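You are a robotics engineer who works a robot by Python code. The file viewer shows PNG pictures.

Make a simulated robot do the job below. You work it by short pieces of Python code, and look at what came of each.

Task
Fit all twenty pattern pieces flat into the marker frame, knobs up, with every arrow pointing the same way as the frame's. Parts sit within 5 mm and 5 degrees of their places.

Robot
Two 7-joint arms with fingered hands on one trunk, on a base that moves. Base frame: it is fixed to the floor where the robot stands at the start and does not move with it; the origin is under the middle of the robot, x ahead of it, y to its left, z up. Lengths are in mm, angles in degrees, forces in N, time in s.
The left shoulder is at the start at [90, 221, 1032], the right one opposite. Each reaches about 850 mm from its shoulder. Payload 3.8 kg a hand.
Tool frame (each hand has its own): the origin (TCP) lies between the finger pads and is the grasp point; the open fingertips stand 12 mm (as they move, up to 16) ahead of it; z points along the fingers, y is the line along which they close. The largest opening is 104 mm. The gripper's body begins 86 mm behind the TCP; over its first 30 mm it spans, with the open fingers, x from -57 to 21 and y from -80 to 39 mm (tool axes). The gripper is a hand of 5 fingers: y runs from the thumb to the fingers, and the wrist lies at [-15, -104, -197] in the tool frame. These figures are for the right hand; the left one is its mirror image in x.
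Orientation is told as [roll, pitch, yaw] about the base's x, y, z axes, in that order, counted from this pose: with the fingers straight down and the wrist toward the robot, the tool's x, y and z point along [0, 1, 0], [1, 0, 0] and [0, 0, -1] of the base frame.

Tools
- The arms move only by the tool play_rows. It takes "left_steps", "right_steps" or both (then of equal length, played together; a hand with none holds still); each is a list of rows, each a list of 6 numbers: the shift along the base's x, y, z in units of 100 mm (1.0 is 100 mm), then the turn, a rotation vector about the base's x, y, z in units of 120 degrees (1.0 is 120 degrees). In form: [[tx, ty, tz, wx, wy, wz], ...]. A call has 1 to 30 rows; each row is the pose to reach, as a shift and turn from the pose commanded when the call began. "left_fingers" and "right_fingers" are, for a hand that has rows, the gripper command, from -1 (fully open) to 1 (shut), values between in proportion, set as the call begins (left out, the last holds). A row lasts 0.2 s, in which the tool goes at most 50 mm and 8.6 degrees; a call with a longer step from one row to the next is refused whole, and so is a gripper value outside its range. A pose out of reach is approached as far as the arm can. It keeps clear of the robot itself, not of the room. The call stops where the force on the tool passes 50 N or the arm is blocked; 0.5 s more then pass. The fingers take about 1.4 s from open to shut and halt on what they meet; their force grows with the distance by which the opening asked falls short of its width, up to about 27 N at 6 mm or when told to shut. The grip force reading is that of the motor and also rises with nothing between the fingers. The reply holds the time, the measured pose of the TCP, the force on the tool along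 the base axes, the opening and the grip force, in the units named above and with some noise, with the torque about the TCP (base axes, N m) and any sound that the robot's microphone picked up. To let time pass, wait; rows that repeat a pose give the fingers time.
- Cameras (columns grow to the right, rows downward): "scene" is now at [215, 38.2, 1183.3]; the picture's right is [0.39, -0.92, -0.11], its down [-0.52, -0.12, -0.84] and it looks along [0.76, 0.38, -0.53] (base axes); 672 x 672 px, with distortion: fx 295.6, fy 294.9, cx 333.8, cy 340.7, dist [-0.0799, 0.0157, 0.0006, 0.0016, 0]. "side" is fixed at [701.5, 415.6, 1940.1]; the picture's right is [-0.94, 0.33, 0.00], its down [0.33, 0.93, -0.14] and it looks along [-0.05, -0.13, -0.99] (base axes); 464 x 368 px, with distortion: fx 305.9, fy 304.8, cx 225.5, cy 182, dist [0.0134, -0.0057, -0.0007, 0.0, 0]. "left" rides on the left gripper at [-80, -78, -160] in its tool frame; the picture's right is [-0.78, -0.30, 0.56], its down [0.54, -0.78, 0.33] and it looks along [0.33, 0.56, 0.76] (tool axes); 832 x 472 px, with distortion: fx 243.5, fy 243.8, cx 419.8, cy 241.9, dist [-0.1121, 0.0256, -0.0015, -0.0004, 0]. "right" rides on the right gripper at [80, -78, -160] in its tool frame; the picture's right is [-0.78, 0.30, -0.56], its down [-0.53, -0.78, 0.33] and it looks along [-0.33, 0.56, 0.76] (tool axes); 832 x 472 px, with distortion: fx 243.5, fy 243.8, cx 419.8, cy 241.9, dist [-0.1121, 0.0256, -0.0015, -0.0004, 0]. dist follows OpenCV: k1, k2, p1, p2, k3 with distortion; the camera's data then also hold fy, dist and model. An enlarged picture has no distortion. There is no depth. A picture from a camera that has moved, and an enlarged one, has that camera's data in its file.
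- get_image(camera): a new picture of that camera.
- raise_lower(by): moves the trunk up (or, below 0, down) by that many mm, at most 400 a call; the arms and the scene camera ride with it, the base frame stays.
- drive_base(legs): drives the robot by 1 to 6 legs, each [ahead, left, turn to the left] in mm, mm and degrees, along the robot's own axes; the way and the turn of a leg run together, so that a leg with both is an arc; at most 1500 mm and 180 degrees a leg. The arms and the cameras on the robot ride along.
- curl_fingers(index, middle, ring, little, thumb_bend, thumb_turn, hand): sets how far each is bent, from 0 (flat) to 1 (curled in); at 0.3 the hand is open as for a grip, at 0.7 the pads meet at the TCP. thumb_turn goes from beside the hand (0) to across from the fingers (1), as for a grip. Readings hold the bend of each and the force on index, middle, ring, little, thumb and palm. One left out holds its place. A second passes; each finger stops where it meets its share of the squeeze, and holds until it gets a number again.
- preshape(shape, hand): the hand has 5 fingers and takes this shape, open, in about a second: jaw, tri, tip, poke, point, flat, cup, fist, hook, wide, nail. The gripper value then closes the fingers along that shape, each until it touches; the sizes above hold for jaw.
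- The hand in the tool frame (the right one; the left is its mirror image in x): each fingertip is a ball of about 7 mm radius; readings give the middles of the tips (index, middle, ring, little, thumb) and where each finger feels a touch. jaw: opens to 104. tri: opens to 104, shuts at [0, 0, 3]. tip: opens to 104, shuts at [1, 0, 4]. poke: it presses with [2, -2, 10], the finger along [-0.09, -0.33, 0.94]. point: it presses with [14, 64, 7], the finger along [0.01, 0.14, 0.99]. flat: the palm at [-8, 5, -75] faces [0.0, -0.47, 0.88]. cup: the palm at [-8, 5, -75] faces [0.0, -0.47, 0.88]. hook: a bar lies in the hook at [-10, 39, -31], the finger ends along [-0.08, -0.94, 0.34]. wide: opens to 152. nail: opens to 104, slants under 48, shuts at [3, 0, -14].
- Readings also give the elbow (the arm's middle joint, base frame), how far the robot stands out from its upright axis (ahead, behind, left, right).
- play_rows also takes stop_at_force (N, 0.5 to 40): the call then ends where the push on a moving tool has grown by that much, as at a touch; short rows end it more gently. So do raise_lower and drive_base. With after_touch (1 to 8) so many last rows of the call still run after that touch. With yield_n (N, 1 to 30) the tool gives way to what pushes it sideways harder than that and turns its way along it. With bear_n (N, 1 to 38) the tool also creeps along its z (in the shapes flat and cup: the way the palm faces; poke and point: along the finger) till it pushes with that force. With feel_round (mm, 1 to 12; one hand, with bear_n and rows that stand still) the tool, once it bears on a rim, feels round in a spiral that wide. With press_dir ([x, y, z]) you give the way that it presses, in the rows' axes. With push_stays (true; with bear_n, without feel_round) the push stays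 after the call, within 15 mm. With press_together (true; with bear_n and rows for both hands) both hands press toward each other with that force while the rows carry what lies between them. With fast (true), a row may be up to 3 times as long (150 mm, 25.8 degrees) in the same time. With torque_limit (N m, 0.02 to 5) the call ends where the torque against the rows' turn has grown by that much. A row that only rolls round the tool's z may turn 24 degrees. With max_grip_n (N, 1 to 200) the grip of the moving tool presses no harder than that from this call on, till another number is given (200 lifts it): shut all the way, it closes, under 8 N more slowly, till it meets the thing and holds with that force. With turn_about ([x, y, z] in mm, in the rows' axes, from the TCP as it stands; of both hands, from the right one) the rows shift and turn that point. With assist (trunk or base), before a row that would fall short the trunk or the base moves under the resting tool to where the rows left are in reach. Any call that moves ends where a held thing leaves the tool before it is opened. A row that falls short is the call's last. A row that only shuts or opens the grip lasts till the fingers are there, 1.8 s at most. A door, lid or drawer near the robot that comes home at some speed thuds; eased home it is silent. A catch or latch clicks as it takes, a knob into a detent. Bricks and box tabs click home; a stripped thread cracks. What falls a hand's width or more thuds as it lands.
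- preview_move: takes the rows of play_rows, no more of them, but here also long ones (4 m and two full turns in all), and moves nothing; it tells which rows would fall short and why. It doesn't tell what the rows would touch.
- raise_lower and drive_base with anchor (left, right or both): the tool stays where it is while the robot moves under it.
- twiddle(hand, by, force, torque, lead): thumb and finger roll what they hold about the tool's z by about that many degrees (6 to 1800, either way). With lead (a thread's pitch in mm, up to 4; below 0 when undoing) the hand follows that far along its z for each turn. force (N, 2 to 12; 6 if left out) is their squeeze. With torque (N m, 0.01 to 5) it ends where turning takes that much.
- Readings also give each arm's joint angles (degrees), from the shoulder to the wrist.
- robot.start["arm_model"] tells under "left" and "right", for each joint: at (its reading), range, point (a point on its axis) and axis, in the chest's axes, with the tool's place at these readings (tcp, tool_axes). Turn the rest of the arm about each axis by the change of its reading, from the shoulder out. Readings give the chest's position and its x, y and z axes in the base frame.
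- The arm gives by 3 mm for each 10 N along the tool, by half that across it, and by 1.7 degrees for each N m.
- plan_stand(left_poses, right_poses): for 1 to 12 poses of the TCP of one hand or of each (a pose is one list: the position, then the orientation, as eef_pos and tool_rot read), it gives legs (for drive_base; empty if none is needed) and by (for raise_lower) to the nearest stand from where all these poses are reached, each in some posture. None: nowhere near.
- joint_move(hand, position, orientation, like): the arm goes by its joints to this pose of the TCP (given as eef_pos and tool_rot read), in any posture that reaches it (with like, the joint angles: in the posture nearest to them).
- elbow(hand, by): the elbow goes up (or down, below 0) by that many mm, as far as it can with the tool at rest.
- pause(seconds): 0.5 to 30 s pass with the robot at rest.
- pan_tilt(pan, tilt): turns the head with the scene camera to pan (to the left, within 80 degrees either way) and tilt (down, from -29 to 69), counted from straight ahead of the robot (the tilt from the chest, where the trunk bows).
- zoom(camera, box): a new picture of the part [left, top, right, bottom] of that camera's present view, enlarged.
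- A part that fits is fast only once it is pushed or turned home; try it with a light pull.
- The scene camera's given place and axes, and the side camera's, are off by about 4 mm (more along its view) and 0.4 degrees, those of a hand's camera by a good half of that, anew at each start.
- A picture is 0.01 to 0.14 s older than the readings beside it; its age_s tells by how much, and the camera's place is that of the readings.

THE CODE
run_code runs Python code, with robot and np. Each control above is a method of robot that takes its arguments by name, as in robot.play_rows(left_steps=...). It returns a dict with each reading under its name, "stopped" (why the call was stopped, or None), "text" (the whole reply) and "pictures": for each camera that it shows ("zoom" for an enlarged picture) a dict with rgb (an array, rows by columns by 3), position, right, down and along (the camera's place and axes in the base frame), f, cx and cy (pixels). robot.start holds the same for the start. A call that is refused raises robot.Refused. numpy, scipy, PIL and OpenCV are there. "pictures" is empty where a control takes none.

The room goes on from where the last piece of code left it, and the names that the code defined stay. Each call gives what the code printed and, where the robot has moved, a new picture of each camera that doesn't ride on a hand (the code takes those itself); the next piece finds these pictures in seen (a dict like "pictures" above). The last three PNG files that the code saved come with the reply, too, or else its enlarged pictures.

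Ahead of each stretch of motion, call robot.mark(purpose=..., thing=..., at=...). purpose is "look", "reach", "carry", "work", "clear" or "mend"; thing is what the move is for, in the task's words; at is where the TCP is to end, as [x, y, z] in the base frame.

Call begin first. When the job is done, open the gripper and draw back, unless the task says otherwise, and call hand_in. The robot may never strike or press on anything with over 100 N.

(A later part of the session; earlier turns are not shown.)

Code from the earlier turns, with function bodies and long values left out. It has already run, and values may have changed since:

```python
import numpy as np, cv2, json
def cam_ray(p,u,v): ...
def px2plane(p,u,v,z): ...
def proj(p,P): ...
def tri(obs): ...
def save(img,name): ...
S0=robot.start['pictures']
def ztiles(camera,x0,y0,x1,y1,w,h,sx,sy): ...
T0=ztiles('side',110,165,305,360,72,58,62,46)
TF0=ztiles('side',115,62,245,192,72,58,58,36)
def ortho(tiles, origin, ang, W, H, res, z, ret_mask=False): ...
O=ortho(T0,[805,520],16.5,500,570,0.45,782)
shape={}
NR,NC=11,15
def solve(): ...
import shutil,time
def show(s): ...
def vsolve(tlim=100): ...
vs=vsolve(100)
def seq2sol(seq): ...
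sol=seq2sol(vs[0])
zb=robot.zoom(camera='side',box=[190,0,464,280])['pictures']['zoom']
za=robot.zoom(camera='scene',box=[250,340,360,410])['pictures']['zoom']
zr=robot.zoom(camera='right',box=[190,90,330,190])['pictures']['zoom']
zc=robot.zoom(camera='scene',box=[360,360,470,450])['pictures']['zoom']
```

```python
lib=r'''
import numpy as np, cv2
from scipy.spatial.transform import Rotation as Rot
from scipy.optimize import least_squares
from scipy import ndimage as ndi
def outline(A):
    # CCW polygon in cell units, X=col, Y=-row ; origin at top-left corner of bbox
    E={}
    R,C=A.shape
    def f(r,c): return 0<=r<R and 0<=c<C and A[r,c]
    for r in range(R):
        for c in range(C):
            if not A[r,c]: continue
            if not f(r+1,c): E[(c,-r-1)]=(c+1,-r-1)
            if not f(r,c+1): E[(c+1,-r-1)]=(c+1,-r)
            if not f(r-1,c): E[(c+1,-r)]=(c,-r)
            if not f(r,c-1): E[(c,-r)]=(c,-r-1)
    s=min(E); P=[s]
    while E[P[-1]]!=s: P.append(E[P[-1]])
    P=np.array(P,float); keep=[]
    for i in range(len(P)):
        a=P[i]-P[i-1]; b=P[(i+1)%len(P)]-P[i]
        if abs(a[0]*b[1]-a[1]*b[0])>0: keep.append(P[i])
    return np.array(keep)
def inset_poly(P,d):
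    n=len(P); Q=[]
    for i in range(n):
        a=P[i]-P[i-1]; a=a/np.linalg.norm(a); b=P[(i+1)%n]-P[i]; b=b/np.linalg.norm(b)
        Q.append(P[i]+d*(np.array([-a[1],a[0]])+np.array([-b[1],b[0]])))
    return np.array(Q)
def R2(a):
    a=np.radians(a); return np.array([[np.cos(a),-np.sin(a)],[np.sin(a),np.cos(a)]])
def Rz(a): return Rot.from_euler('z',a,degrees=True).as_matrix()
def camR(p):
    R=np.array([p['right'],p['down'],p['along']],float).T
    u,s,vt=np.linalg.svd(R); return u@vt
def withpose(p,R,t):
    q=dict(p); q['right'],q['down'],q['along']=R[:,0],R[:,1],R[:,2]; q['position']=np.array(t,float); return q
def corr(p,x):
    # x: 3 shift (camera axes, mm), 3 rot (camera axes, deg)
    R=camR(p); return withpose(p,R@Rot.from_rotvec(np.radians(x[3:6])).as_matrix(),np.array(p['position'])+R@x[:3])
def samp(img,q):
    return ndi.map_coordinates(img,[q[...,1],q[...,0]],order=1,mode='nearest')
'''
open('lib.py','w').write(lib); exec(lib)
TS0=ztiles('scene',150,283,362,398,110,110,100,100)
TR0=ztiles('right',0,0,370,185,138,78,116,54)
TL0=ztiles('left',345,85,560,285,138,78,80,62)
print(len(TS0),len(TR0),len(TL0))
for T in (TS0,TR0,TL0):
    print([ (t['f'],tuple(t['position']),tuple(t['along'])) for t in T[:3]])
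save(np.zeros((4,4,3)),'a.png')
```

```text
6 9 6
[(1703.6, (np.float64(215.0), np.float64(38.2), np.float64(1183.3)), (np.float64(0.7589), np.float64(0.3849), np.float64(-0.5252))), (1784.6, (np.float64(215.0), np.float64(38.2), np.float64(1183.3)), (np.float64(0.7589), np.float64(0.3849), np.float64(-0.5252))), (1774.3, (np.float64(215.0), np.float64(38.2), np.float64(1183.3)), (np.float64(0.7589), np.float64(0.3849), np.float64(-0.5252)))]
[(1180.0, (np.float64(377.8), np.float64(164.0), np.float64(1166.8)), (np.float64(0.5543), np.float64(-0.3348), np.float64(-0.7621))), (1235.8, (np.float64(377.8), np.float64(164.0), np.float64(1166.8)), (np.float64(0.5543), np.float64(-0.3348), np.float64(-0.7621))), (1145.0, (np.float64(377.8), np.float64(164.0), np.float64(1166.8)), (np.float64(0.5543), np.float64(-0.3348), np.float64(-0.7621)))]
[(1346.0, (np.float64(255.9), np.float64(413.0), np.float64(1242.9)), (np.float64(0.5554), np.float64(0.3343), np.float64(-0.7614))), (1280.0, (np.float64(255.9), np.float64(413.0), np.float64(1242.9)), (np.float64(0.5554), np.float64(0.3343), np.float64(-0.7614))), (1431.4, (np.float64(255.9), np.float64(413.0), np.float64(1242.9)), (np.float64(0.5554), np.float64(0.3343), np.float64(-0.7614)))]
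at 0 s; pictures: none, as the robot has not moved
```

```python
knobpx={1:(294,194),2:(542,234),3:(771,133),4:(1015,240),5:(292,349),6:(541,475),7:(732,428),8:(822,463),9:(1013,431),10:(219,603),11:(478,649),12:(729,768),13:(895,771),14:(266,803),15:(527,946),16:(184,1051),17:(345,1054),18:(733,1066),19:(817,1058),20:(1007,1060)}
ang0={1:182,2:180,3:-63,4:90,5:192,6:0,7:-90,8:84,9:90,10:148,11:-87,12:90,13:57,14:6,15:-88.5,16:-102,17:-90,18:-86,19:180,20:90}
cen={k:np.array([np.argwhere(A)[:,1].mean()+.5,-np.argwhere(A)[:,0].mean()-.5]) for k,A in shape.items()}
poly={k:outline(A)-cen[k] for k,A in shape.items()}
hsv=cv2.cvtColor(O,cv2.COLOR_RGB2HSV)
m=(hsv[...,1]>110)&~((hsv[...,0]>35)&(hsv[...,0]<75))
m=ndi.binary_fill_holes(ndi.binary_closing(m,iterations=3))
lab,n=ndi.label(m)
a=np.radians(16.5); U_=np.array([np.sin(a),-np.cos(a)]); V_=np.array([np.cos(a),np.sin(a)])
def o2w(u,v): return np.array([805,520])+(u-(O.shape[1]-1)/2)*.45*U_-(v-(O.shape[0]-1)/2)*.45*V_
pose0={}
for k,(u,v) in knobpx.items():
    l=lab[v,u]; yy,xx=np.nonzero(lab==l)
    c=o2w(xx.mean(),yy.mean()); th=ang0[k]+16.5-90
    pose0[k]=np.array([c[0],c[1],th])
    kn=R2(-th)@(o2w(u,v)-c)/22.1+cen[k]
    print(k,len(xx)*.45**2/22.1**2,shape[k].sum(),pose0[k].round(1),kn.round(2))
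lib2=r'''
def whiteness(t):
    if '_w' not in t:
        im=t['rgb'].astype(np.float32)
        t['_w']=cv2.GaussianBlur(0.299*im[...,0]+0.587*im[...,1]+0.114*im[...,2],(0,0),0.7)
    return t['_w']
def dash_pts(k,c,d,step=1.0,endgap=1.5):
    Q=inset_poly(poly[k]*c,d); P=[];N=[];T=[]
    for i in range(len(Q)):
        a,b=Q[i],Q[(i+1)%len(Q)]; L=np.linalg.norm(b-a); t=(b-a)/L; n=np.array([-t[1],t[0]])
        s=np.arange(endgap,L-endgap,step)
        P.append(a+s[:,None]*t); N.append(np.tile(n,(len(s),1))); T.append(np.tile(t,(len(s),1)))
    return np.concatenate(P),np.concatenate(N),np.concatenate(T)
def ridge_obs(t,P3,N3,w=1.5,half=0.9,thr=12):
    # P3,N3 world points and normals. returns idx, pixel of ridge, strength
    ds=0.1; s=np.arange(-w-half,w+half+1e-6,ds)
    q0=proj(t,P3); h,wd=t['rgb'].shape[:2]
    dep=(P3-np.array(t['position']))@np.array(t['along'])
    ok=(q0[:,0]>8)&(q0[:,0]<wd-9)&(q0[:,1]>8)&(q0[:,1]<h-9)&(dep>0)
    idx=np.nonzero(ok)[0]
    if len(idx)==0: return idx,np.zeros((0,2)),np.zeros(0)
    q=proj(t,(P3[idx,None]+s[None,:,None]*N3[idx,None]).reshape(-1,3)).reshape(len(idx),len(s),2)
    I=samp(whiteness(t),q); I=ndi.gaussian_filter1d(I,1.5,axis=1,mode='nearest')
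    m=int(round(half/ds))
    C=I[:,m:-m]; Rg=C-np.maximum(I[:,:-2*m],I[:,2*m:])
    j=Rg.argmax(1); st=Rg.max(1); good=(st>thr)&(j>0)&(j<C.shape[1]-1)
    off=np.zeros(len(idx))
    for i in np.nonzero(good)[0]:
        jj=j[i]+m; seg=I[i,jj-m:jj+m+1]; base=max(seg[0],seg[-1]); ww=np.clip(seg-(base+0.3*(seg.max()-base)),0,None)
        off[i]=(ww*s[jj-m:jj+m+1]).sum()/ww.sum()
    idx=idx[good]
    return idx,proj(t,P3[idx]+off[good,None]*N3[idx]) if len(idx) else np.zeros((0,2)),st[good]
def to3(P,pose,z):
    return np.c_[P@R2(pose[2]).T+pose[:2],np.full(len(P),z)]
def dir3(N,pose): return np.c_[N@R2(pose[2]).T,np.zeros(len(N))]
def fit_flat(tiles,k,pose,z,c,d,ws=(2.0,1.2,0.8),free=False,thr=12,half=0.9):
    pose=np.array(pose,float)
    for w in ws:
        P,N,_=dash_pts(k,c,d); X=[];ii=[];S=[]
        for t in tiles:
            idx,q,st=ridge_obs(t,to3(P,pose,z),dir3(N,pose),w=w,thr=thr,half=half)
            if len(idx): X.append(px2plane(t,q[:,0],q[:,1],z)[:,:2]); ii.append(idx); S.append(st)
        if not X: return pose,None
        X=np.concatenate(X); ii=np.concatenate(ii); S=np.concatenate(S)
        if len(ii)<8: return pose,None
        W=np.sqrt(np.minimum(S/np.percentile(S,75),1))
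        def f(x):
            L=(X-x[:2])@R2(x[2])
            if free: return W*(((L-((P[ii]-d*N[ii])*x[3]/c+x[4]*N[ii]))*N[ii]).sum(1))
            return W*((L-P[ii])*N[ii]).sum(1)
        r=least_squares(f,np.r_[pose,c,d] if free else pose,loss='cauchy',f_scale=0.2)
        pose=r.x[:3]
        if free: c,d=r.x[3:]
    return pose,dict(n=len(ii),mad=float(np.median(np.abs(r.fun))),c=c,d=d)
'''
open('lib2.py','w').write(lib2); exec(lib2)
pose1={}
for k in shape:
    p,inf=fit_flat(T0,k,pose0[k],782,22.1,2.6,ws=(2.5,2,1.2,.8),free=True)
    pose1[k]=p; print(k,p.round(2),(p-pose0[k]).round(2),{a:round(float(b),3) for a,b in inf.items()})
```

```text
1 10.953599434901005 11 [957.9 685.3 108.5] [ 2.6  -1.69]
2 7.873871337605699 8 [981.5 582.4 106.5] [ 1.57 -1.67]
3 6.9853606601011435 7 [1032.9  492.1 -136.5] [ 0.32 -2.4 ]
4 6.21791629983006 6 [1038.6  382.8   16.5] [ 1.63 -1.58]
5 6.131262668659527 6 [887.5 660.  118.5] [ 2.58 -1.63]
6 8.170732581232981 8 [880.3 547.8 -73.5] [ 1.45 -2.41]
7 9.801810978481194 10 [ 901.   474.8 -163.5] [ 2.41 -0.49]
8 8.996222436068056 9 [912.6 416.6  10.5] [ 2.57 -0.5 ]
9 6.999042812391227 7 [934.5 351.9  16.5] [ 3.59 -1.58]
10 13.209081509387604 13 [773.3 662.   74.5] [ 1.66 -2.49]
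11 4.834360475829732 5 [ 784.7  557.9 -160.5] [ 1.45 -1.56]
12 7.957208083372575 8 [774.4 438.1  16.5] [ 2.51 -1.51]
13 5.887471591490755 6 [789.5 360.  -16.5] [ 2.53 -1.53]
14 5.853473516103273 6 [685.  615.7 -67.5] [ 1.36 -0.47]
15 15.871296656497613 16 [ 657.2  485.5 -162. ] [ 2.51 -1.53]
16 6.9878483241538865 7 [ 578.9  630.3 -175.5] [ 2.59 -0.63]
17 9.517388055117626 10 [ 589.3  547.1 -163.5] [ 1.56 -1.63]
18 5.620047705820928 6 [ 636.4  394.1 -159.5] [ 1.57 -0.5 ]
19 8.94439610163592 9 [658.5 344.1 106.5] [ 1.47 -2.46]
20 6.935607379046292 7 [677.2 278.2  16.5] [ 2.46 -1.57]
1 [958.44 685.95 107.97] [ 0.57  0.66 -0.53] {'n': 448.0, 'mad': 0.037, 'c': 22.211, 'd': 2.802}
2 [982.05 582.97 106.05] [ 0.56  0.53 -0.45] {'n': 279.0, 'mad': 0.033, 'c': 22.237, 'd': 2.832}
3 [1033.65  492.34 -135.65] [0.71 0.27 0.85] {'n': 217.0, 'mad': 0.029, 'c': 22.199, 'd': 2.798}
4 [1039.13  382.79   15.97] [ 0.54 -0.   -0.53] {'n': 190.0, 'mad': 0.021, 'c': 22.251, 'd': 2.836}
5 [887.81 660.58 118.35] [ 0.32  0.6  -0.15] {'n': 224.0, 'mad': 0.033, 'c': 22.219, 'd': 2.819}
6 [880.48 548.02 -74.02] [ 0.2   0.26 -0.52] {'n': 328.0, 'mad': 0.025, 'c': 22.225, 'd': 2.828}
7 [ 901.36  475.1  -164.04] [ 0.38  0.27 -0.54] {'n': 421.0, 'mad': 0.069, 'c': 22.241, 'd': 2.862}
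8 [912.97 416.77   9.77] [ 0.32  0.13 -0.73] {'n': 317.0, 'mad': 0.031, 'c': 22.203, 'd': 2.814}
9 [934.9  351.86  15.95] [ 0.44 -0.   -0.55] {'n': 278.0, 'mad': 0.026, 'c': 22.219, 'd': 2.829}
10 [773.3  662.54  74.12] [-0.    0.51 -0.38] {'n': 332.0, 'mad': 0.031, 'c': 22.223, 'd': 2.842}
11 [ 784.82  558.24 -159.27] [0.13 0.38 1.23] {'n': 259.0, 'mad': 0.033, 'c': 22.197, 'd': 2.817}
12 [774.49 438.21  15.98] [ 0.06  0.13 -0.52] {'n': 213.0, 'mad': 0.018, 'c': 22.228, 'd': 2.826}
13 [789.5  360.03 -15.69] [0.05 0.04 0.81] {'n': 391.0, 'mad': 0.034, 'c': 22.219, 'd': 2.834}
14 [684.92 616.21 -67.57] [-0.09  0.52 -0.07] {'n': 196.0, 'mad': 0.024, 'c': 22.187, 'd': 2.803}
15 [ 657.07  485.73 -162.09] [-0.1   0.23 -0.09] {'n': 346.0, 'mad': 0.035, 'c': 22.176, 'd': 2.792}
16 [ 578.65  630.86 -176.47] [-0.26  0.53 -0.97] {'n': 354.0, 'mad': 0.045, 'c': 22.201, 'd': 2.823}
17 [ 588.53  548.   -164.01] [-0.81  0.89 -0.51] {'n': 212.0, 'mad': 0.018, 'c': 22.208, 'd': 2.82}
18 [ 635.78  394.24 -158.99] [-0.57  0.12  0.51] {'n': 340.0, 'mad': 0.047, 'c': 22.17, 'd': 2.825}
19 [658.39 344.05 106.01] [-0.12 -0.03 -0.49] {'n': 321.0, 'mad': 0.047, 'c': 22.199, 'd': 2.829}
20 [677.24 278.1   15.96] [ 0.05 -0.06 -0.54] {'n': 241.0, 'mad': 0.018, 'c': 22.217, 'd': 2.828}
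at 0 s; pictures: none, as the robot has not moved
```

```python
kcell={1:(2,1),2:(1,1),3:(0,2),4:(1,1),5:(2,1),6:(1,2),7:(2,0),8:(2,0),9:(3,1),10:(1,2),11:(1,1),12:(2,1),13:(2,1),14:(1,0),15:(2,1),16:(2,0),17:(1,1),18:(1,0),19:(1,2),20:(2,1)}
knob={k:np.array([c+.5,-r-.5])-cen[k] for k,(c,r) in kcell.items()}
cams0={'side':T0,'scene':TS0,'right':TR0,'left':TL0}
def w2o(P): 
    d=np.array(P)-np.array([805,520]); return d@U_/.45+(O.shape[1]-1)/2, -d@V_/.45+(O.shape[0]-1)/2
cx0={'side':np.zeros(6)}
for name in ('scene','right','left'):
    T=cams0[name]
    Oc,mk=ortho(T,[805,520],16.5,500,570,0.45,782,True)
    PW=[];Q=[]
    for k in shape:
        u,v=map(int,w2o(pose1[k][:2])); h=70; s=50
        if v-h-s<0 or u+h+s>O.shape[1] or v+h+s>O.shape[0] or u-h-s<0: continue
        if not mk[v-h:v+h,u-h:u+h].all(): continue
        r=cv2.matchTemplate(Oc[v-h-s:v+h+s,u-h-s:u+h+s],O[v-h:v+h,u-h:u+h],cv2.TM_CCOEFF_NORMED)
        _,mx,_,loc=cv2.minMaxLoc(r)
        if mx<0.5: continue
        PW.append(np.r_[o2w(u,v),782]); Q.append(np.r_[o2w(u+loc[0]-s,v+loc[1]-s),782])
    PW=np.array(PW);Q=np.array(Q); t=T[0]; q=proj(t,Q)
    r=least_squares(lambda x:np.r_[(proj(corr(t,x),PW)-q).ravel()/2,x[:3]/5,x[3:]/.5],np.zeros(6),loss='soft_l1')
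    cx0[name]=r.x; print(name,len(PW),r.x.round(2),np.abs(r.fun[:-6]).mean()*2)
def bundle(cams,cx,poses,z,c,d,iters=(2.0,1.2,0.8),fixc=None):
    names=list(cams); ks=list(poses)
    sig={'side':[4,4,8,.4,.4,.4],'scene':[4,4,8,.4,.4,.4],'left':[2.3,2.3,4,.25,.25,.25],'right':[2.3,2.3,4,.25,.25,.25]}
    x=np.r_[np.concatenate([cx[n] for n in names]),np.concatenate([poses[k] for k in ks]),z,c,d]
    nc=6*len(names)
    for w in iters:
        obs=[]
        z,c,d=x[-3:]
        for i,n in enumerate(names):
            for j,k in enumerate(ks):
                pose=x[nc+3*j:nc+3*j+3]; P,N,_=dash_pts(k,c,d,step=1.5)
                D=[];II=[]
                for t in cams[n]:
                    tc=corr(t,x[6*i:6*i+6])
                    whiteness(t); tc['_w']=t['_w']
                    idx,q,st=ridge_obs(tc,to3(P,pose,z),dir3(N,pose),w=w,thr=15,half=0.9 if n=='side' else 1.2)
                    if len(idx):
                        D.append(np.c_[(q[:,0]-t['cx'])/t['f'],(q[:,1]-t['cy'])/t['f'],np.ones(len(q))]); II.append(idx)
                if D and sum(map(len,II))>20:
                    II=np.concatenate(II); obs.append((i,j,np.concatenate(D),(P[II]-d*N[II])/c,N[II]))
        def f(x):
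            z,c,d=x[-3:]; out=[]
            CC=[corr(cams[n][0],x[6*i:6*i+6]) for i,n in enumerate(names)]; RR=[camR(t) for t in CC]
            for i,j,D,P,N in obs:
                dd=D@RR[i].T; o=CC[i]['position']; X=o[:2]+dd[:,:2]*((z-o[2])/dd[:,2])[:,None]
                pose=x[nc+3*j:nc+3*j+3]; L=(X-pose[:2])@R2(pose[2])
                out.append(((L-P*c-d*N)*N).sum(1)/(0.1 if names[i]=='side' else 0.25))
            out.append(np.concatenate([x[6*i:6*i+6]/np.array(sig[n]) for i,n in enumerate(names)])*0.5)
            if fixc: out.append([(c-fixc)*1e3])
            return np.concatenate(out)
        r=least_squares(f,x,loss='soft_l1',x_scale='jac',max_nfev=25); x=r.x
        print(w,len(r.fun),np.median(np.abs(r.fun)).round(3),x[-3:].round(3))
    for i,n in enumerate(names): print(n,x[6*i:6*i+6].round(2),sum(len(o[2]) for o in obs if o[0]==i))
    return {n:x[6*i:6*i+6] for i,n in enumerate(names)},{k:x[nc+3*j:nc+3*j+3] for j,k in enumerate(ks)},x[-3:]
t0=time.time()
cx1,pose2,(zt,cc,dd)=bundle(cams0,cx0,pose1,782,22.21,2.82)
print(time.time()-t0)
```

```text
scene 15 [ 6.58  2.61 -2.    0.17  0.16  0.27] 0.756028081529891
right 9 [ 1.56  4.77  6.72  0.07 -0.08 -0.22] 0.4064855119159334
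left 15 [ 6.04 -1.17  0.85 -0.   -0.21 -0.15] 1.2069411058628474
2.0 13303 0.025 [1.316883e+03 1.862000e+00 2.370000e-01]
1.2 24 0.001 [1.316883e+03 1.862000e+00 2.370000e-01]
0.8 24 0.0 [1.316883e+03 1.862000e+00 2.370000e-01]
side [-0.  0.  0.  0.  0.  0.] 0
scene [ 0. -0. -0.  0.  0. -0.] 0
right [-0. -0.  0.  0. -0. -0.] 0
left [-0.  0.  0. -0.  0. -0.] 0
22.928343296051025
at 0 s; pictures: none, as the robot has not moved
```

```python
def bundle(cams,cx,poses,z,c,d,iters=(2.0,1.2,0.8),fixc=None):
    names=list(cams); ks=list(poses)
    sig={'side':[4,4,8,.4,.4,.4],'scene':[4,4,8,.4,.4,.4],'left':[2.3,2.3,4,.25,.25,.25],'right':[2.3,2.3,4,.25,.25,.25]}
    x=np.r_[np.concatenate([cx[n] for n in names]),np.concatenate([poses[k] for k in ks]),z,c,d]
    nc=6*len(names)
    for w in iters:
        obs=[]
        z,c,d=x[-3:]
        for i,n in enumerate(names):
            for j,k in enumerate(ks):
                pose=x[nc+3*j:nc+3*j+3]; P,N,_=dash_pts(k,c,d,step=1.5)
                D=[];II=[]
                for t in cams[n]:
                    tc=corr(t,x[6*i:6*i+6])
                    whiteness(t); tc['_w']=t['_w']
                    idx,q,st=ridge_obs(tc,to3(P,pose,z),dir3(N,pose),w=w,thr=15,half=0.9 if n=='side' else 1.2)
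                    if len(idx):
                        D.append(np.c_[(q[:,0]-t['cx'])/t['f'],(q[:,1]-t['cy'])/t['f'],np.ones(len(q))]); II.append(idx)
                if D and sum(map(len,II))>20:
                    II=np.concatenate(II); obs.append((i,j,np.concatenate(D),(P[II]-d*N[II])/c,N[II]))
        def f(x):
            z,c,d=x[-3:]; out=[]
            CC=[corr(cams[n][0],x[6*i:6*i+6]) for i,n in enumerate(names)]; RR=[camR(t) for t in CC]
            for i,j,D,P,N in obs:
                dd=D@RR[i].T; o=CC[i]['position']; X=o[:2]+dd[:,:2]*((z-o[2])/dd[:,2])[:,None]
                pose=x[nc+3*j:nc+3*j+3]; L=(X-pose[:2])@R2(pose[2])
                out.append(((L-P*c-d*N)*N).sum(1)*22/c/(0.1 if names[i]=='side' else 0.25))
            out.append(np.concatenate([x[6*i:6*i+6]/np.array(sig[n]) for i,n in enumerate(names)])*1.0)
            if fixc: out.append([(c-fixc)*1e3])
            return np.concatenate(out)
        r=least_squares(f,x,loss='soft_l1',x_scale='jac',max_nfev=25); x=r.x
        print(w,len(r.fun),np.median(np.abs(r.fun)).round(3),x[-3:].round(3))
    for i,n in enumerate(names): print(n,x[6*i:6*i+6].round(2),sum(len(o[2]) for o in obs if o[0]==i))
    return {n:x[6*i:6*i+6] for i,n in enumerate(names)},{k:x[nc+3*j:nc+3*j+3] for j,k in enumerate(ks)},x[-3:]
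t0=time.time()
cx1,pose2,(zt,cc,dd)=bundle(cams0,cx0,pose1,782,22.21,2.82)
print(time.time()-t0)
```

```text
2.0 13303 0.263 [788.906  22.098   2.813]
1.2 13101 0.265 [788.836  22.102   2.813]
0.8 13089 0.264 [788.837  22.101   2.813]
side [ 0.38  3.86 -1.89  0.05  0.17  0.15] 3630
scene [-0.63 -2.15 -2.8   0.15  0.27  0.36] 2374
right [-0.65  1.01  0.81  0.   -0.09 -0.08] 3119
left [ 0.55 -1.07 -0.59 -0.   -0.26 -0.  ] 3942
20.650557279586792
at 0 s; pictures: none, as the robot has not moved
```

```python
def C(name,t): return corr(t,cx1[name])
TSF0=ztiles('scene',370,325,620,440,110,110,72,100)
TRF0=ztiles('right',325,115,490,290,138,78,40,50)
TLF0=ztiles('left',500,0,750,135,138,78,112,57)
ims=[]
for n,T in (('side',TF0),('scene',TSF0),('right',TRF0),('left',TLF0)):
    ims.append(ortho([C(n,t) for t in T],[738,0],16.9,420,340,0.6,797))
save(np.vstack([np.hstack(ims[:2]),np.hstack(ims[2:])]),'a.png')
# profile across piece edges in side camera
k=20; p=pose2[k]
ims=[ortho([C(n,t) for t in cams0[n]],p[:2],p[2]+90,130,70,0.12,zt) for n in ('side','scene','right')]
save(np.vstack(ims),'b.png')
```

```text
at 0 s; pictures: a.png, b.png
```

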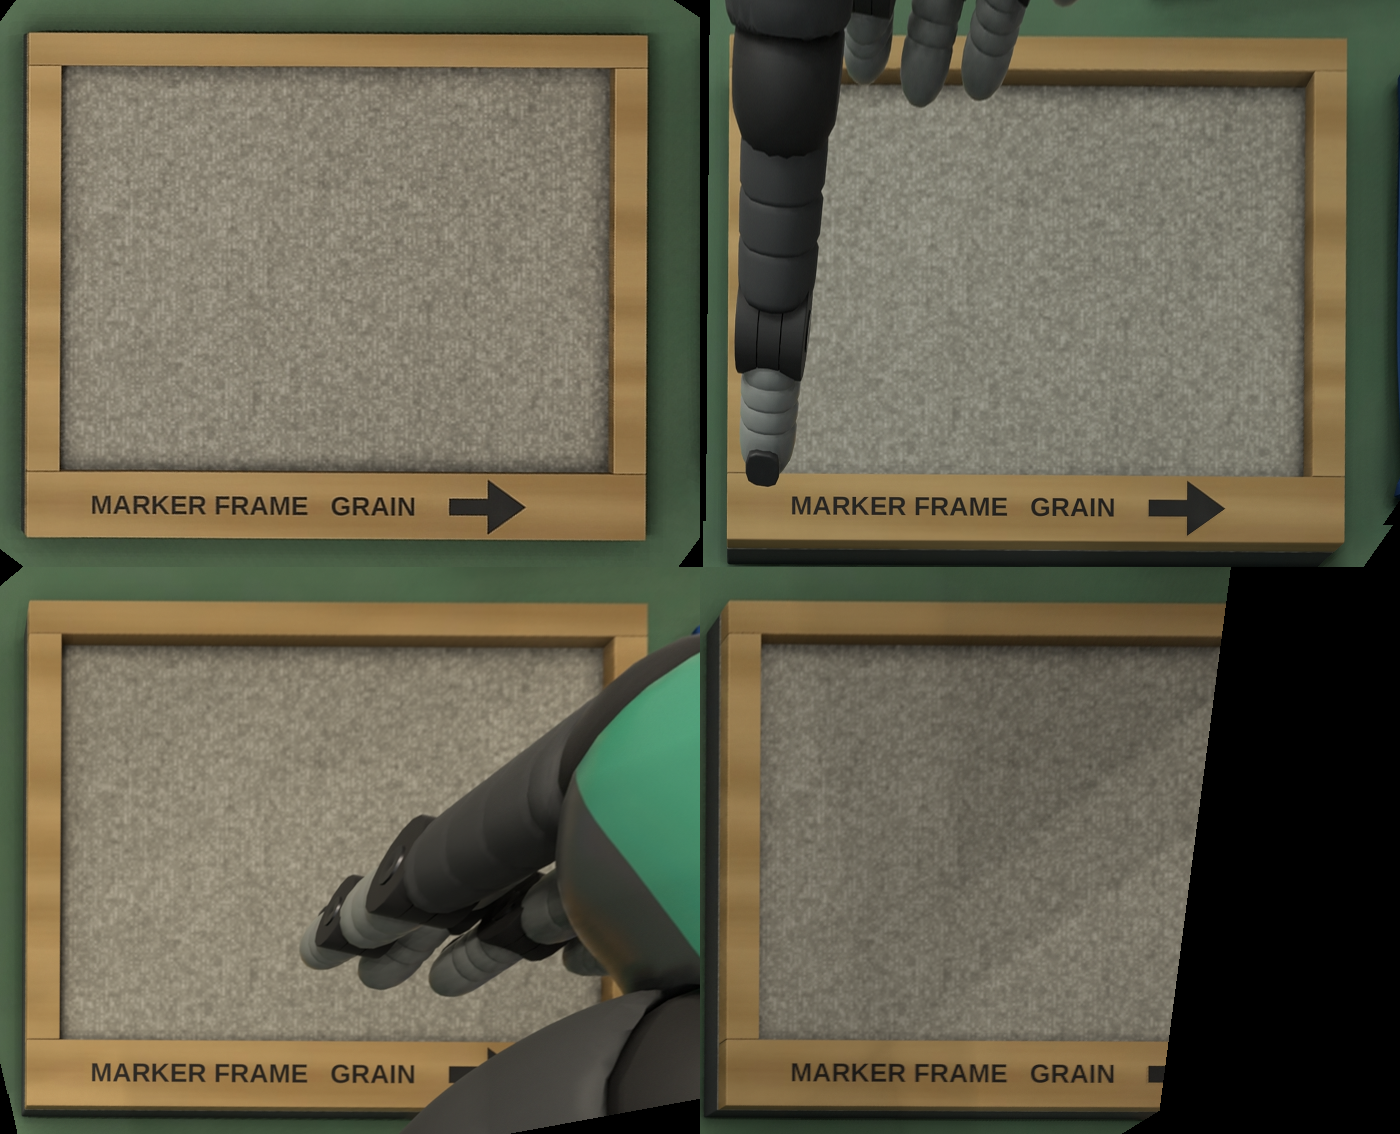

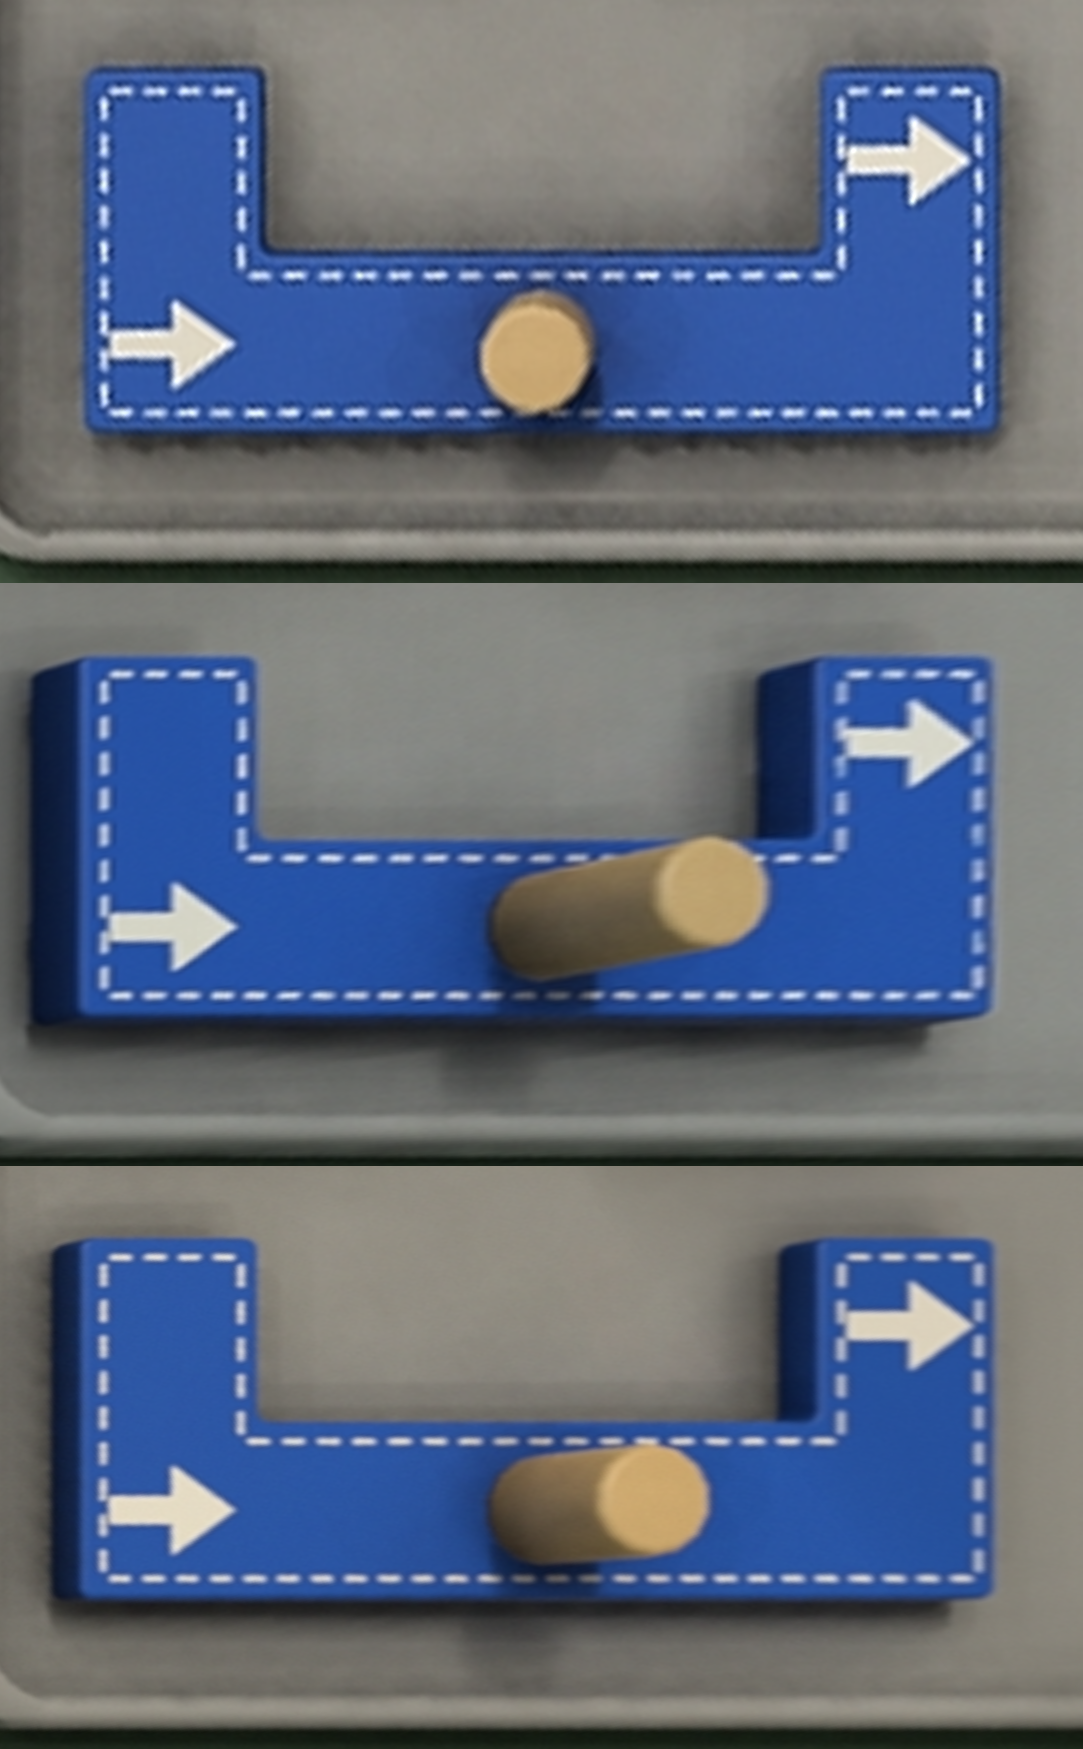

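```python
TA=16.6
Uv=np.array([np.sin(np.radians(TA)),-np.cos(np.radians(TA))]); Vv=np.array([np.cos(np.radians(TA)),np.sin(np.radians(TA))])
def uv(P): P=np.array(P)[...,:2]; return np.stack([P@Uv,P@Vv],-1)
def xy(u,v): return u*Uv+v*Vv
sc=C('scene',S0['scene']); sd=C('side',zb); lf=C('left',S0['left']); rt=C('right',S0['right'])
X,r=tri([(sd,306,353),(sc,73,447)]); print('table corner',X,uv(X),r)
print('table edge',uv(px2plane(sc,[200,400,560],[452,455,457],780)))
X,r=tri([(sd,121,108),(sc,569,458)]); print('side table corner',X,uv(X),r)
print('side table edge',uv(px2plane(sd,[121,200,280],[108,54,17],X[2])),px2plane(sd,[121,200,280],[108,54,17],X[2]))
print('base front wheel L',tri([(sd,247,227),(lf,642,352)]))
print('base',px2plane(sd,[200,227,247,272],[138,210,227,219],150))
print('shelf corners',tri([(sc,178,520),(lf,480,333)]),tri([(sc,209,558),(lf,503,336)]))
kn0={k:pose2[k][:2]+R2(pose2[k][2])@knob[k]*cc for k in shape}
for k in shape: print(k,uv(kn0[k]).round(0),round(pose2[k][2]-TA+90,1))
for k in (3,1,4):
    for hand in ('left','right'):
        try:
            r=robot.plan_stand(**{hand+'_poses':[[kn0[k][0],kn0[k][1],802,0,0,TA]]})
            print(k,hand,{a:b for a,b in r.items() if a!='pictures'})
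        except Exception as e: print(k,hand,e)
```

```text
table corner [325.43933487 712.91084598 773.94769523] [-590.22432501  515.54619692] [np.float64(0.5575179812247658), np.float64(0.5575179812246988)]
table edge [[-294.4496839   514.0288856 ]
 [  52.09798356  516.33920893]
 [ 289.55459652  509.12722809]]
side table corner [ 573.15735505 -142.61229115  777.63917774] [300.41296704 508.52695943] [np.float64(2.3632198214231774), np.float64(2.3632198214232787)]
side table edge [[297.91321796 509.31602996]
 [296.60521813 210.55470291]
 [247.98449015 -66.32214985]] [[ 573.19938991 -139.99129691  777.63917774]
 [ 286.51598549 -224.09044691  777.63917774]
 [   7.28827074 -256.59660174  777.63917774]]
base front wheel L (array([154.73681815, 276.15205913, 131.31314101]), [np.float64(1.373060879400665), np.float64(1.3730608794005905)])
base [[ 209.94421893 -182.1835686   150.        ]
 [ 215.89603386  174.21092329  150.        ]
 [ 160.08170914  276.29580217  150.        ]
 [  41.43345237  280.24922298  150.        ]]
shelf corners (array([400.16493339, 704.12643174, 377.10393925]), [np.float64(11.501679046403458), np.float64(11.501679046403455)]) (array([392.98895299, 694.6565568 , 137.20923504]), [np.float64(8.668895852641539), np.float64(8.66889585264159)])
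1 [-386. 1112.] 181.2
2 [-276. 1094.] 179.3
3 [-175. 1138.] -62.4
4 [ -67. 1091.] 89.2
5 [-387. 1044.] 191.6
6 [-277.  987.] -0.8
7 [-193. 1008.] -90.8
8 [-153.  993.] 83.0
9 [ -68. 1007.] 89.2
10 [-420.  931.] 147.3
11 [-306.  911.] -86.1
12 [-195.  858.] 89.2
13 [-121.  856.] 57.5
14 [-399.  843.] 5.6
15 [-285.  779.] -88.9
16 [-437.  733.] -103.3
17 [-365.  731.] -90.8
18 [-194.  725.] -85.8
19 [-156.  729.] 179.2
20 [-72. 727.] 89.2
3 left {'stopped': None, 'text': 'legs: [[225.0, 75.0, 0.0], [0.0, 0.0, -15.0]]\nby: -100.0', 'legs': [[225.0, 75.0, 0.0], [0.0, 0.0, -15.0]], 'by': -100.0}
3 right {'stopped': None, 'text': 'legs: [[150.0, 375.0, 0.0], [0.0, 0.0, 60.0]]\nby: -100.0', 'legs': [[150.0, 375.0, 0.0], [0.0, 0.0, 60.0]], 'by': -100.0}
1 left {'stopped': None, 'text': 'legs: [[150.0, 375.0, 0.0], [0.0, 0.0, -30.0]]\nby: -100.0', 'legs': [[150.0, 375.0, 0.0], [0.0, 0.0, -30.0]], 'by': -100.0}
1 right {'stopped': None, 'text': 'legs: [[150.0, 375.0, 0.0], [0.0, 0.0, 60.0]]\nby: -100.0', 'legs': [[150.0, 375.0, 0.0], [0.0, 0.0, 60.0]], 'by': -100.0}
4 left {'stopped': None, 'text': 'legs: [[225.0, 75.0, 0.0], [0.0, 0.0, -30.0]]\nby: -100.0', 'legs': [[225.0, 75.0, 0.0], [0.0, 0.0, -30.0]], 'by': -100.0}
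4 right {'stopped': None, 'text': 'legs: [[225.0, 75.0, 0.0], [0.0, 0.0, 60.0]]\nby: -100.0', 'legs': [[225.0, 75.0, 0.0], [0.0, 0.0, 60.0]], 'by': -100.0}
at 0 s; pictures: scene, side
```

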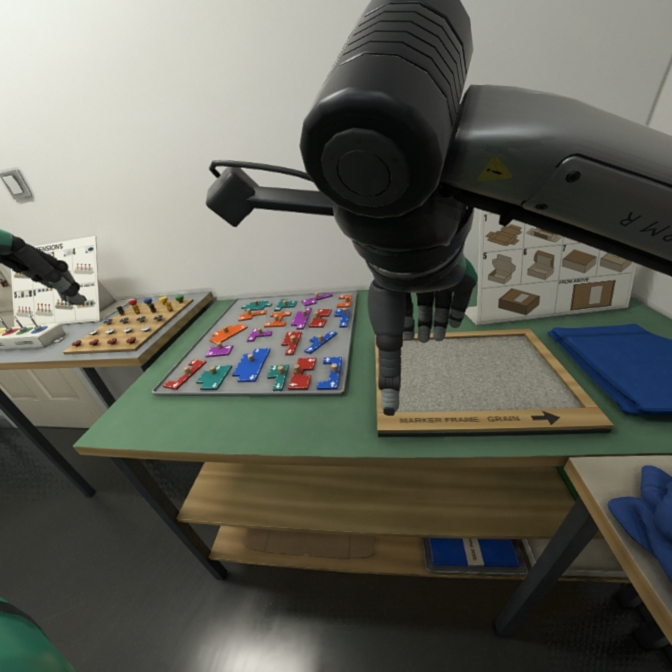

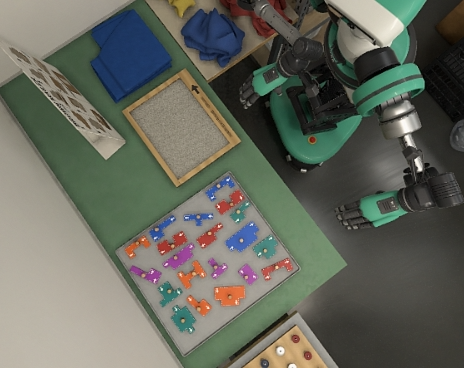

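```python
R0=np.array([[0,1,0],[1,0,0],[0,0,-1]],float).T
def rpy2R(rpy): return Rot.from_euler('xyz',rpy,degrees=True).as_matrix()@R0
def R2rpy(R): return Rot.from_matrix(R@R0.T).as_euler('xyz',degrees=True)
def row(p0,Ra,p1,Rb):
    return list((np.array(p1)-np.array(p0))/100)+list(np.degrees(Rot.from_matrix(Rb@Ra.T).as_rotvec())/120)
st=robot.start
for x in (700,780,820,860,900,940,980,1020):
    r=robot.preview_move(left_steps=[row(st['left_eef_pos'],rpy2R(st['left_tool_rot']),[x,206,802],rpy2R([0,0,0]))])
    print(x,r['text'])
print(r.keys())
```

```text
700 every row is in reach
left fingertips at the last pose, as now bent (base frame): [[759.0, 200.0, 799.0], [760.0, 217.0, 798.0], [761.0, 234.0, 802.0], [758.0, 249.0, 821.0], [642.0, 207.0, 800.0]]
780 left hand would fall short: row 1 (row 1: joint 1, 2 at its end (1 is at the shoulder); short by 32.0 mm and 0.0 degrees; another posture of the arm reaches the last pose; with assist the robot looks for a place from which the rows are in reach)
left fingertips at the last pose, as now bent (base frame): [[839.0, 200.0, 799.0], [840.0, 217.0, 798.0], [841.0, 234.0, 802.0], [838.0, 249.0, 821.0], [722.0, 207.0, 800.0]]
820 left hand would fall short: row 1 (row 1: joint 1, 2 at its end (1 is at the shoulder); short by 72.0 mm and 0.0 degrees; the last pose is in reach with the trunk moved by -50.0 mm; with assist the robot looks for a place from which the rows are in reach)
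left fingertips at the last pose, as now bent (base frame): [[879.0, 200.0, 799.0], [880.0, 217.0, 798.0], [881.0, 234.0, 802.0], [878.0, 249.0, 821.0], [762.0, 207.0, 800.0]]
860 left hand would fall short: row 1 (row 1: joint 1, 2 at its end (1 is at the shoulder); short by 113.0 mm and 0.0 degrees; the last pose is in reach with the trunk moved by -100.0 mm; with assist the robot looks for a place from which the rows are in reach)
left fingertips at the last pose, as now bent (base frame): [[919.0, 200.0, 799.0], [920.0, 217.0, 798.0], [921.0, 234.0, 802.0], [918.0, 249.0, 821.0], [802.0, 207.0, 800.0]]
900 left hand would fall short: row 1 (row 1: joint 1, 2 at its end (1 is at the shoulder); short by 155.0 mm and 0.0 degrees; no clear posture reaches the last pose from here; it does with the base 200.0 mm ahead and 0.0 to the left; with assist the robot looks for a place from which the rows are in reach)
left fingertips at the last pose, as now bent (base frame): [[959.0, 200.0, 799.0], [960.0, 217.0, 798.0], [961.0, 234.0, 802.0], [958.0, 249.0, 821.0], [842.0, 207.0, 800.0]]
940 left hand would fall short: row 1 (row 1: joint 1, 2 at its end (1 is at the shoulder); short by 195.0 mm and 0.0 degrees; no clear posture reaches the last pose from here; it does with the base 200.0 mm ahead and 0.0 to the left; with assist the robot looks for a place from which the rows are in reach)
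left fingertips at the last pose, as now bent (base frame): [[999.0, 200.0, 799.0], [1000.0, 217.0, 798.0], [1001.0, 234.0, 802.0], [998.0, 249.0, 821.0], [882.0, 207.0, 800.0]]
980 left hand would fall short: row 1 (row 1: joint 1, 2 at its end (1 is at the shoulder); short by 238.0 mm and 0.0 degrees; no clear posture reaches the last pose from here; it does with the base 300.0 mm ahead and 0.0 to the left; with assist the robot looks for a place from which the rows are in reach)
left fingertips at the last pose, as now bent (base frame): [[1039.0, 200.0, 799.0], [1040.0, 217.0, 798.0], [1041.0, 234.0, 802.0], [1038.0, 249.0, 821.0], [922.0, 207.0, 800.0]]
1020 left hand would fall short: row 1 (row 1: joint 1, 2 at its end (1 is at the shoulder); short by 282.0 mm and 0.0 degrees; no clear posture reaches the last pose from here; it does with the base 300.0 mm ahead and 0.0 to the left; with assist the robot looks for a place from which the rows are in reach)
left fingertips at the last pose, as now bent (base frame): [[1079.0, 200.0, 799.0], [1080.0, 217.0, 798.0], [1081.0, 234.0, 802.0], [1078.0, 249.0, 821.0], [962.0, 207.0, 800.0]]
dict_keys(['stopped', 'text', 'left hand would fall short', 'left fingertips at the last pose, as now bent (base frame)', 'pictures'])
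at 0 s; pictures: scene, side
```

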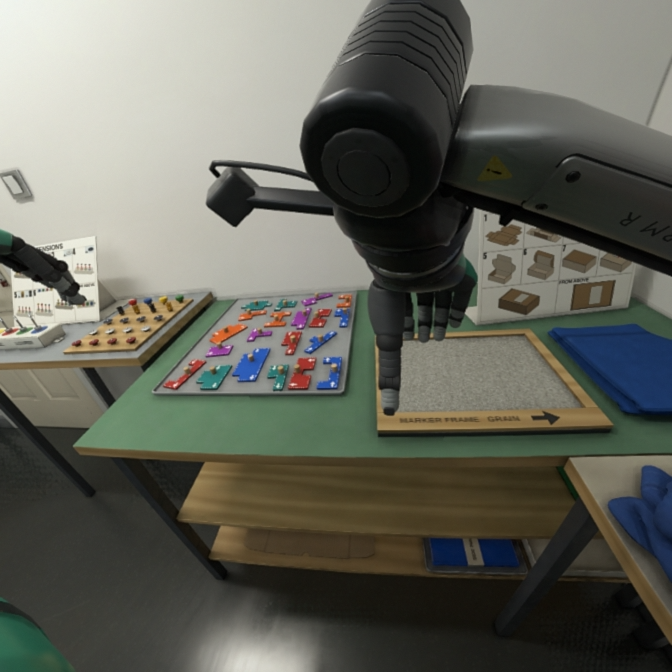

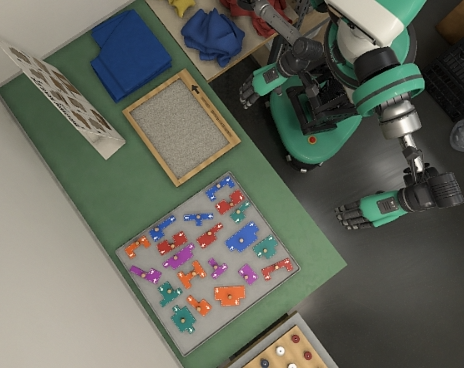

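```python
import re
def probe(x,z):
    r=robot.preview_move(left_steps=[row(st['left_eef_pos'],rpy2R(st['left_tool_rot']),[x,206,z],rpy2R([0,0,0]))])
    t=r['text']
    if 'every row' in t or 'another posture' in t: return 0
    m=re.search(r'trunk moved by (-?[\d.]+)',t)
    return float(m.group(1)) if m else None
t0=time.time()
for z in (802,):
    print(z,[(x,probe(x,z)) for x in range(790,900,8)],time.time()-t0)
for z in (1150,1300):
    print(z,[(x,probe(x,z)) for x in range(500,800,25)],time.time()-t0)
```

```text
802 [(790, 0), (798, 0), (806, 0), (814, 0), (822, -50.0), (830, -50.0), (838, -50.0), (846, -100.0), (854, -100.0), (862, None), (870, None), (878, None), (886, None), (894, None)] 6.147680282592773
1150 [(500, 0), (525, 0), (550, 0), (575, 0), (600, 0), (625, 0), (650, 0), (675, 0), (700, 0), (725, 0), (750, None), (775, None)] 9.338364362716675
1300 [(500, 0), (525, 0), (550, 0), (575, 0), (600, 0), (625, 150.0), (650, 200.0), (675, 150.0), (700, 200.0), (725, 150.0), (750, 300.0), (775, 300.0)] 13.541254997253418
at 0 s; pictures: scene, side
```

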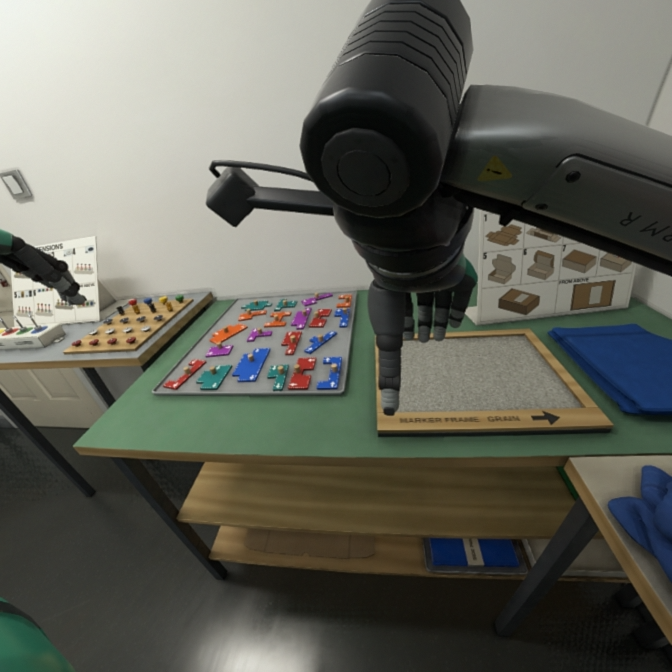

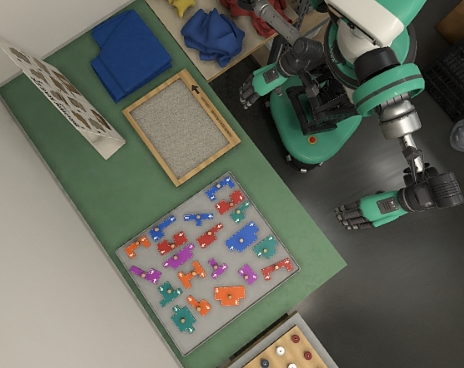

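```python
TB=ztiles('side',250,70,390,190,100,80,40,40)
im=ortho([C('side',t) for t in TB],[0,0],0,900,800,1.0,170)
for x in range(-400,401,100):
    cv2.line(im,(0,400-x),(900,400-x),(255,255,0),1); cv2.line(im,(450-x,0),(450-x,800),(255,255,0),1)
save(im,'a.png')
z=robot.zoom(camera='scene',box=[60,380,672,672])['pictures']['zoom']; save(z['rgb'],'b.png'); ZU=z
z=robot.zoom(camera='left',box=[440,100,832,472])['pictures']['zoom']; save(z['rgb'],'c.png'); ZL=z
```

```text
at 0 s; pictures: a.png, b.png, c.png
```

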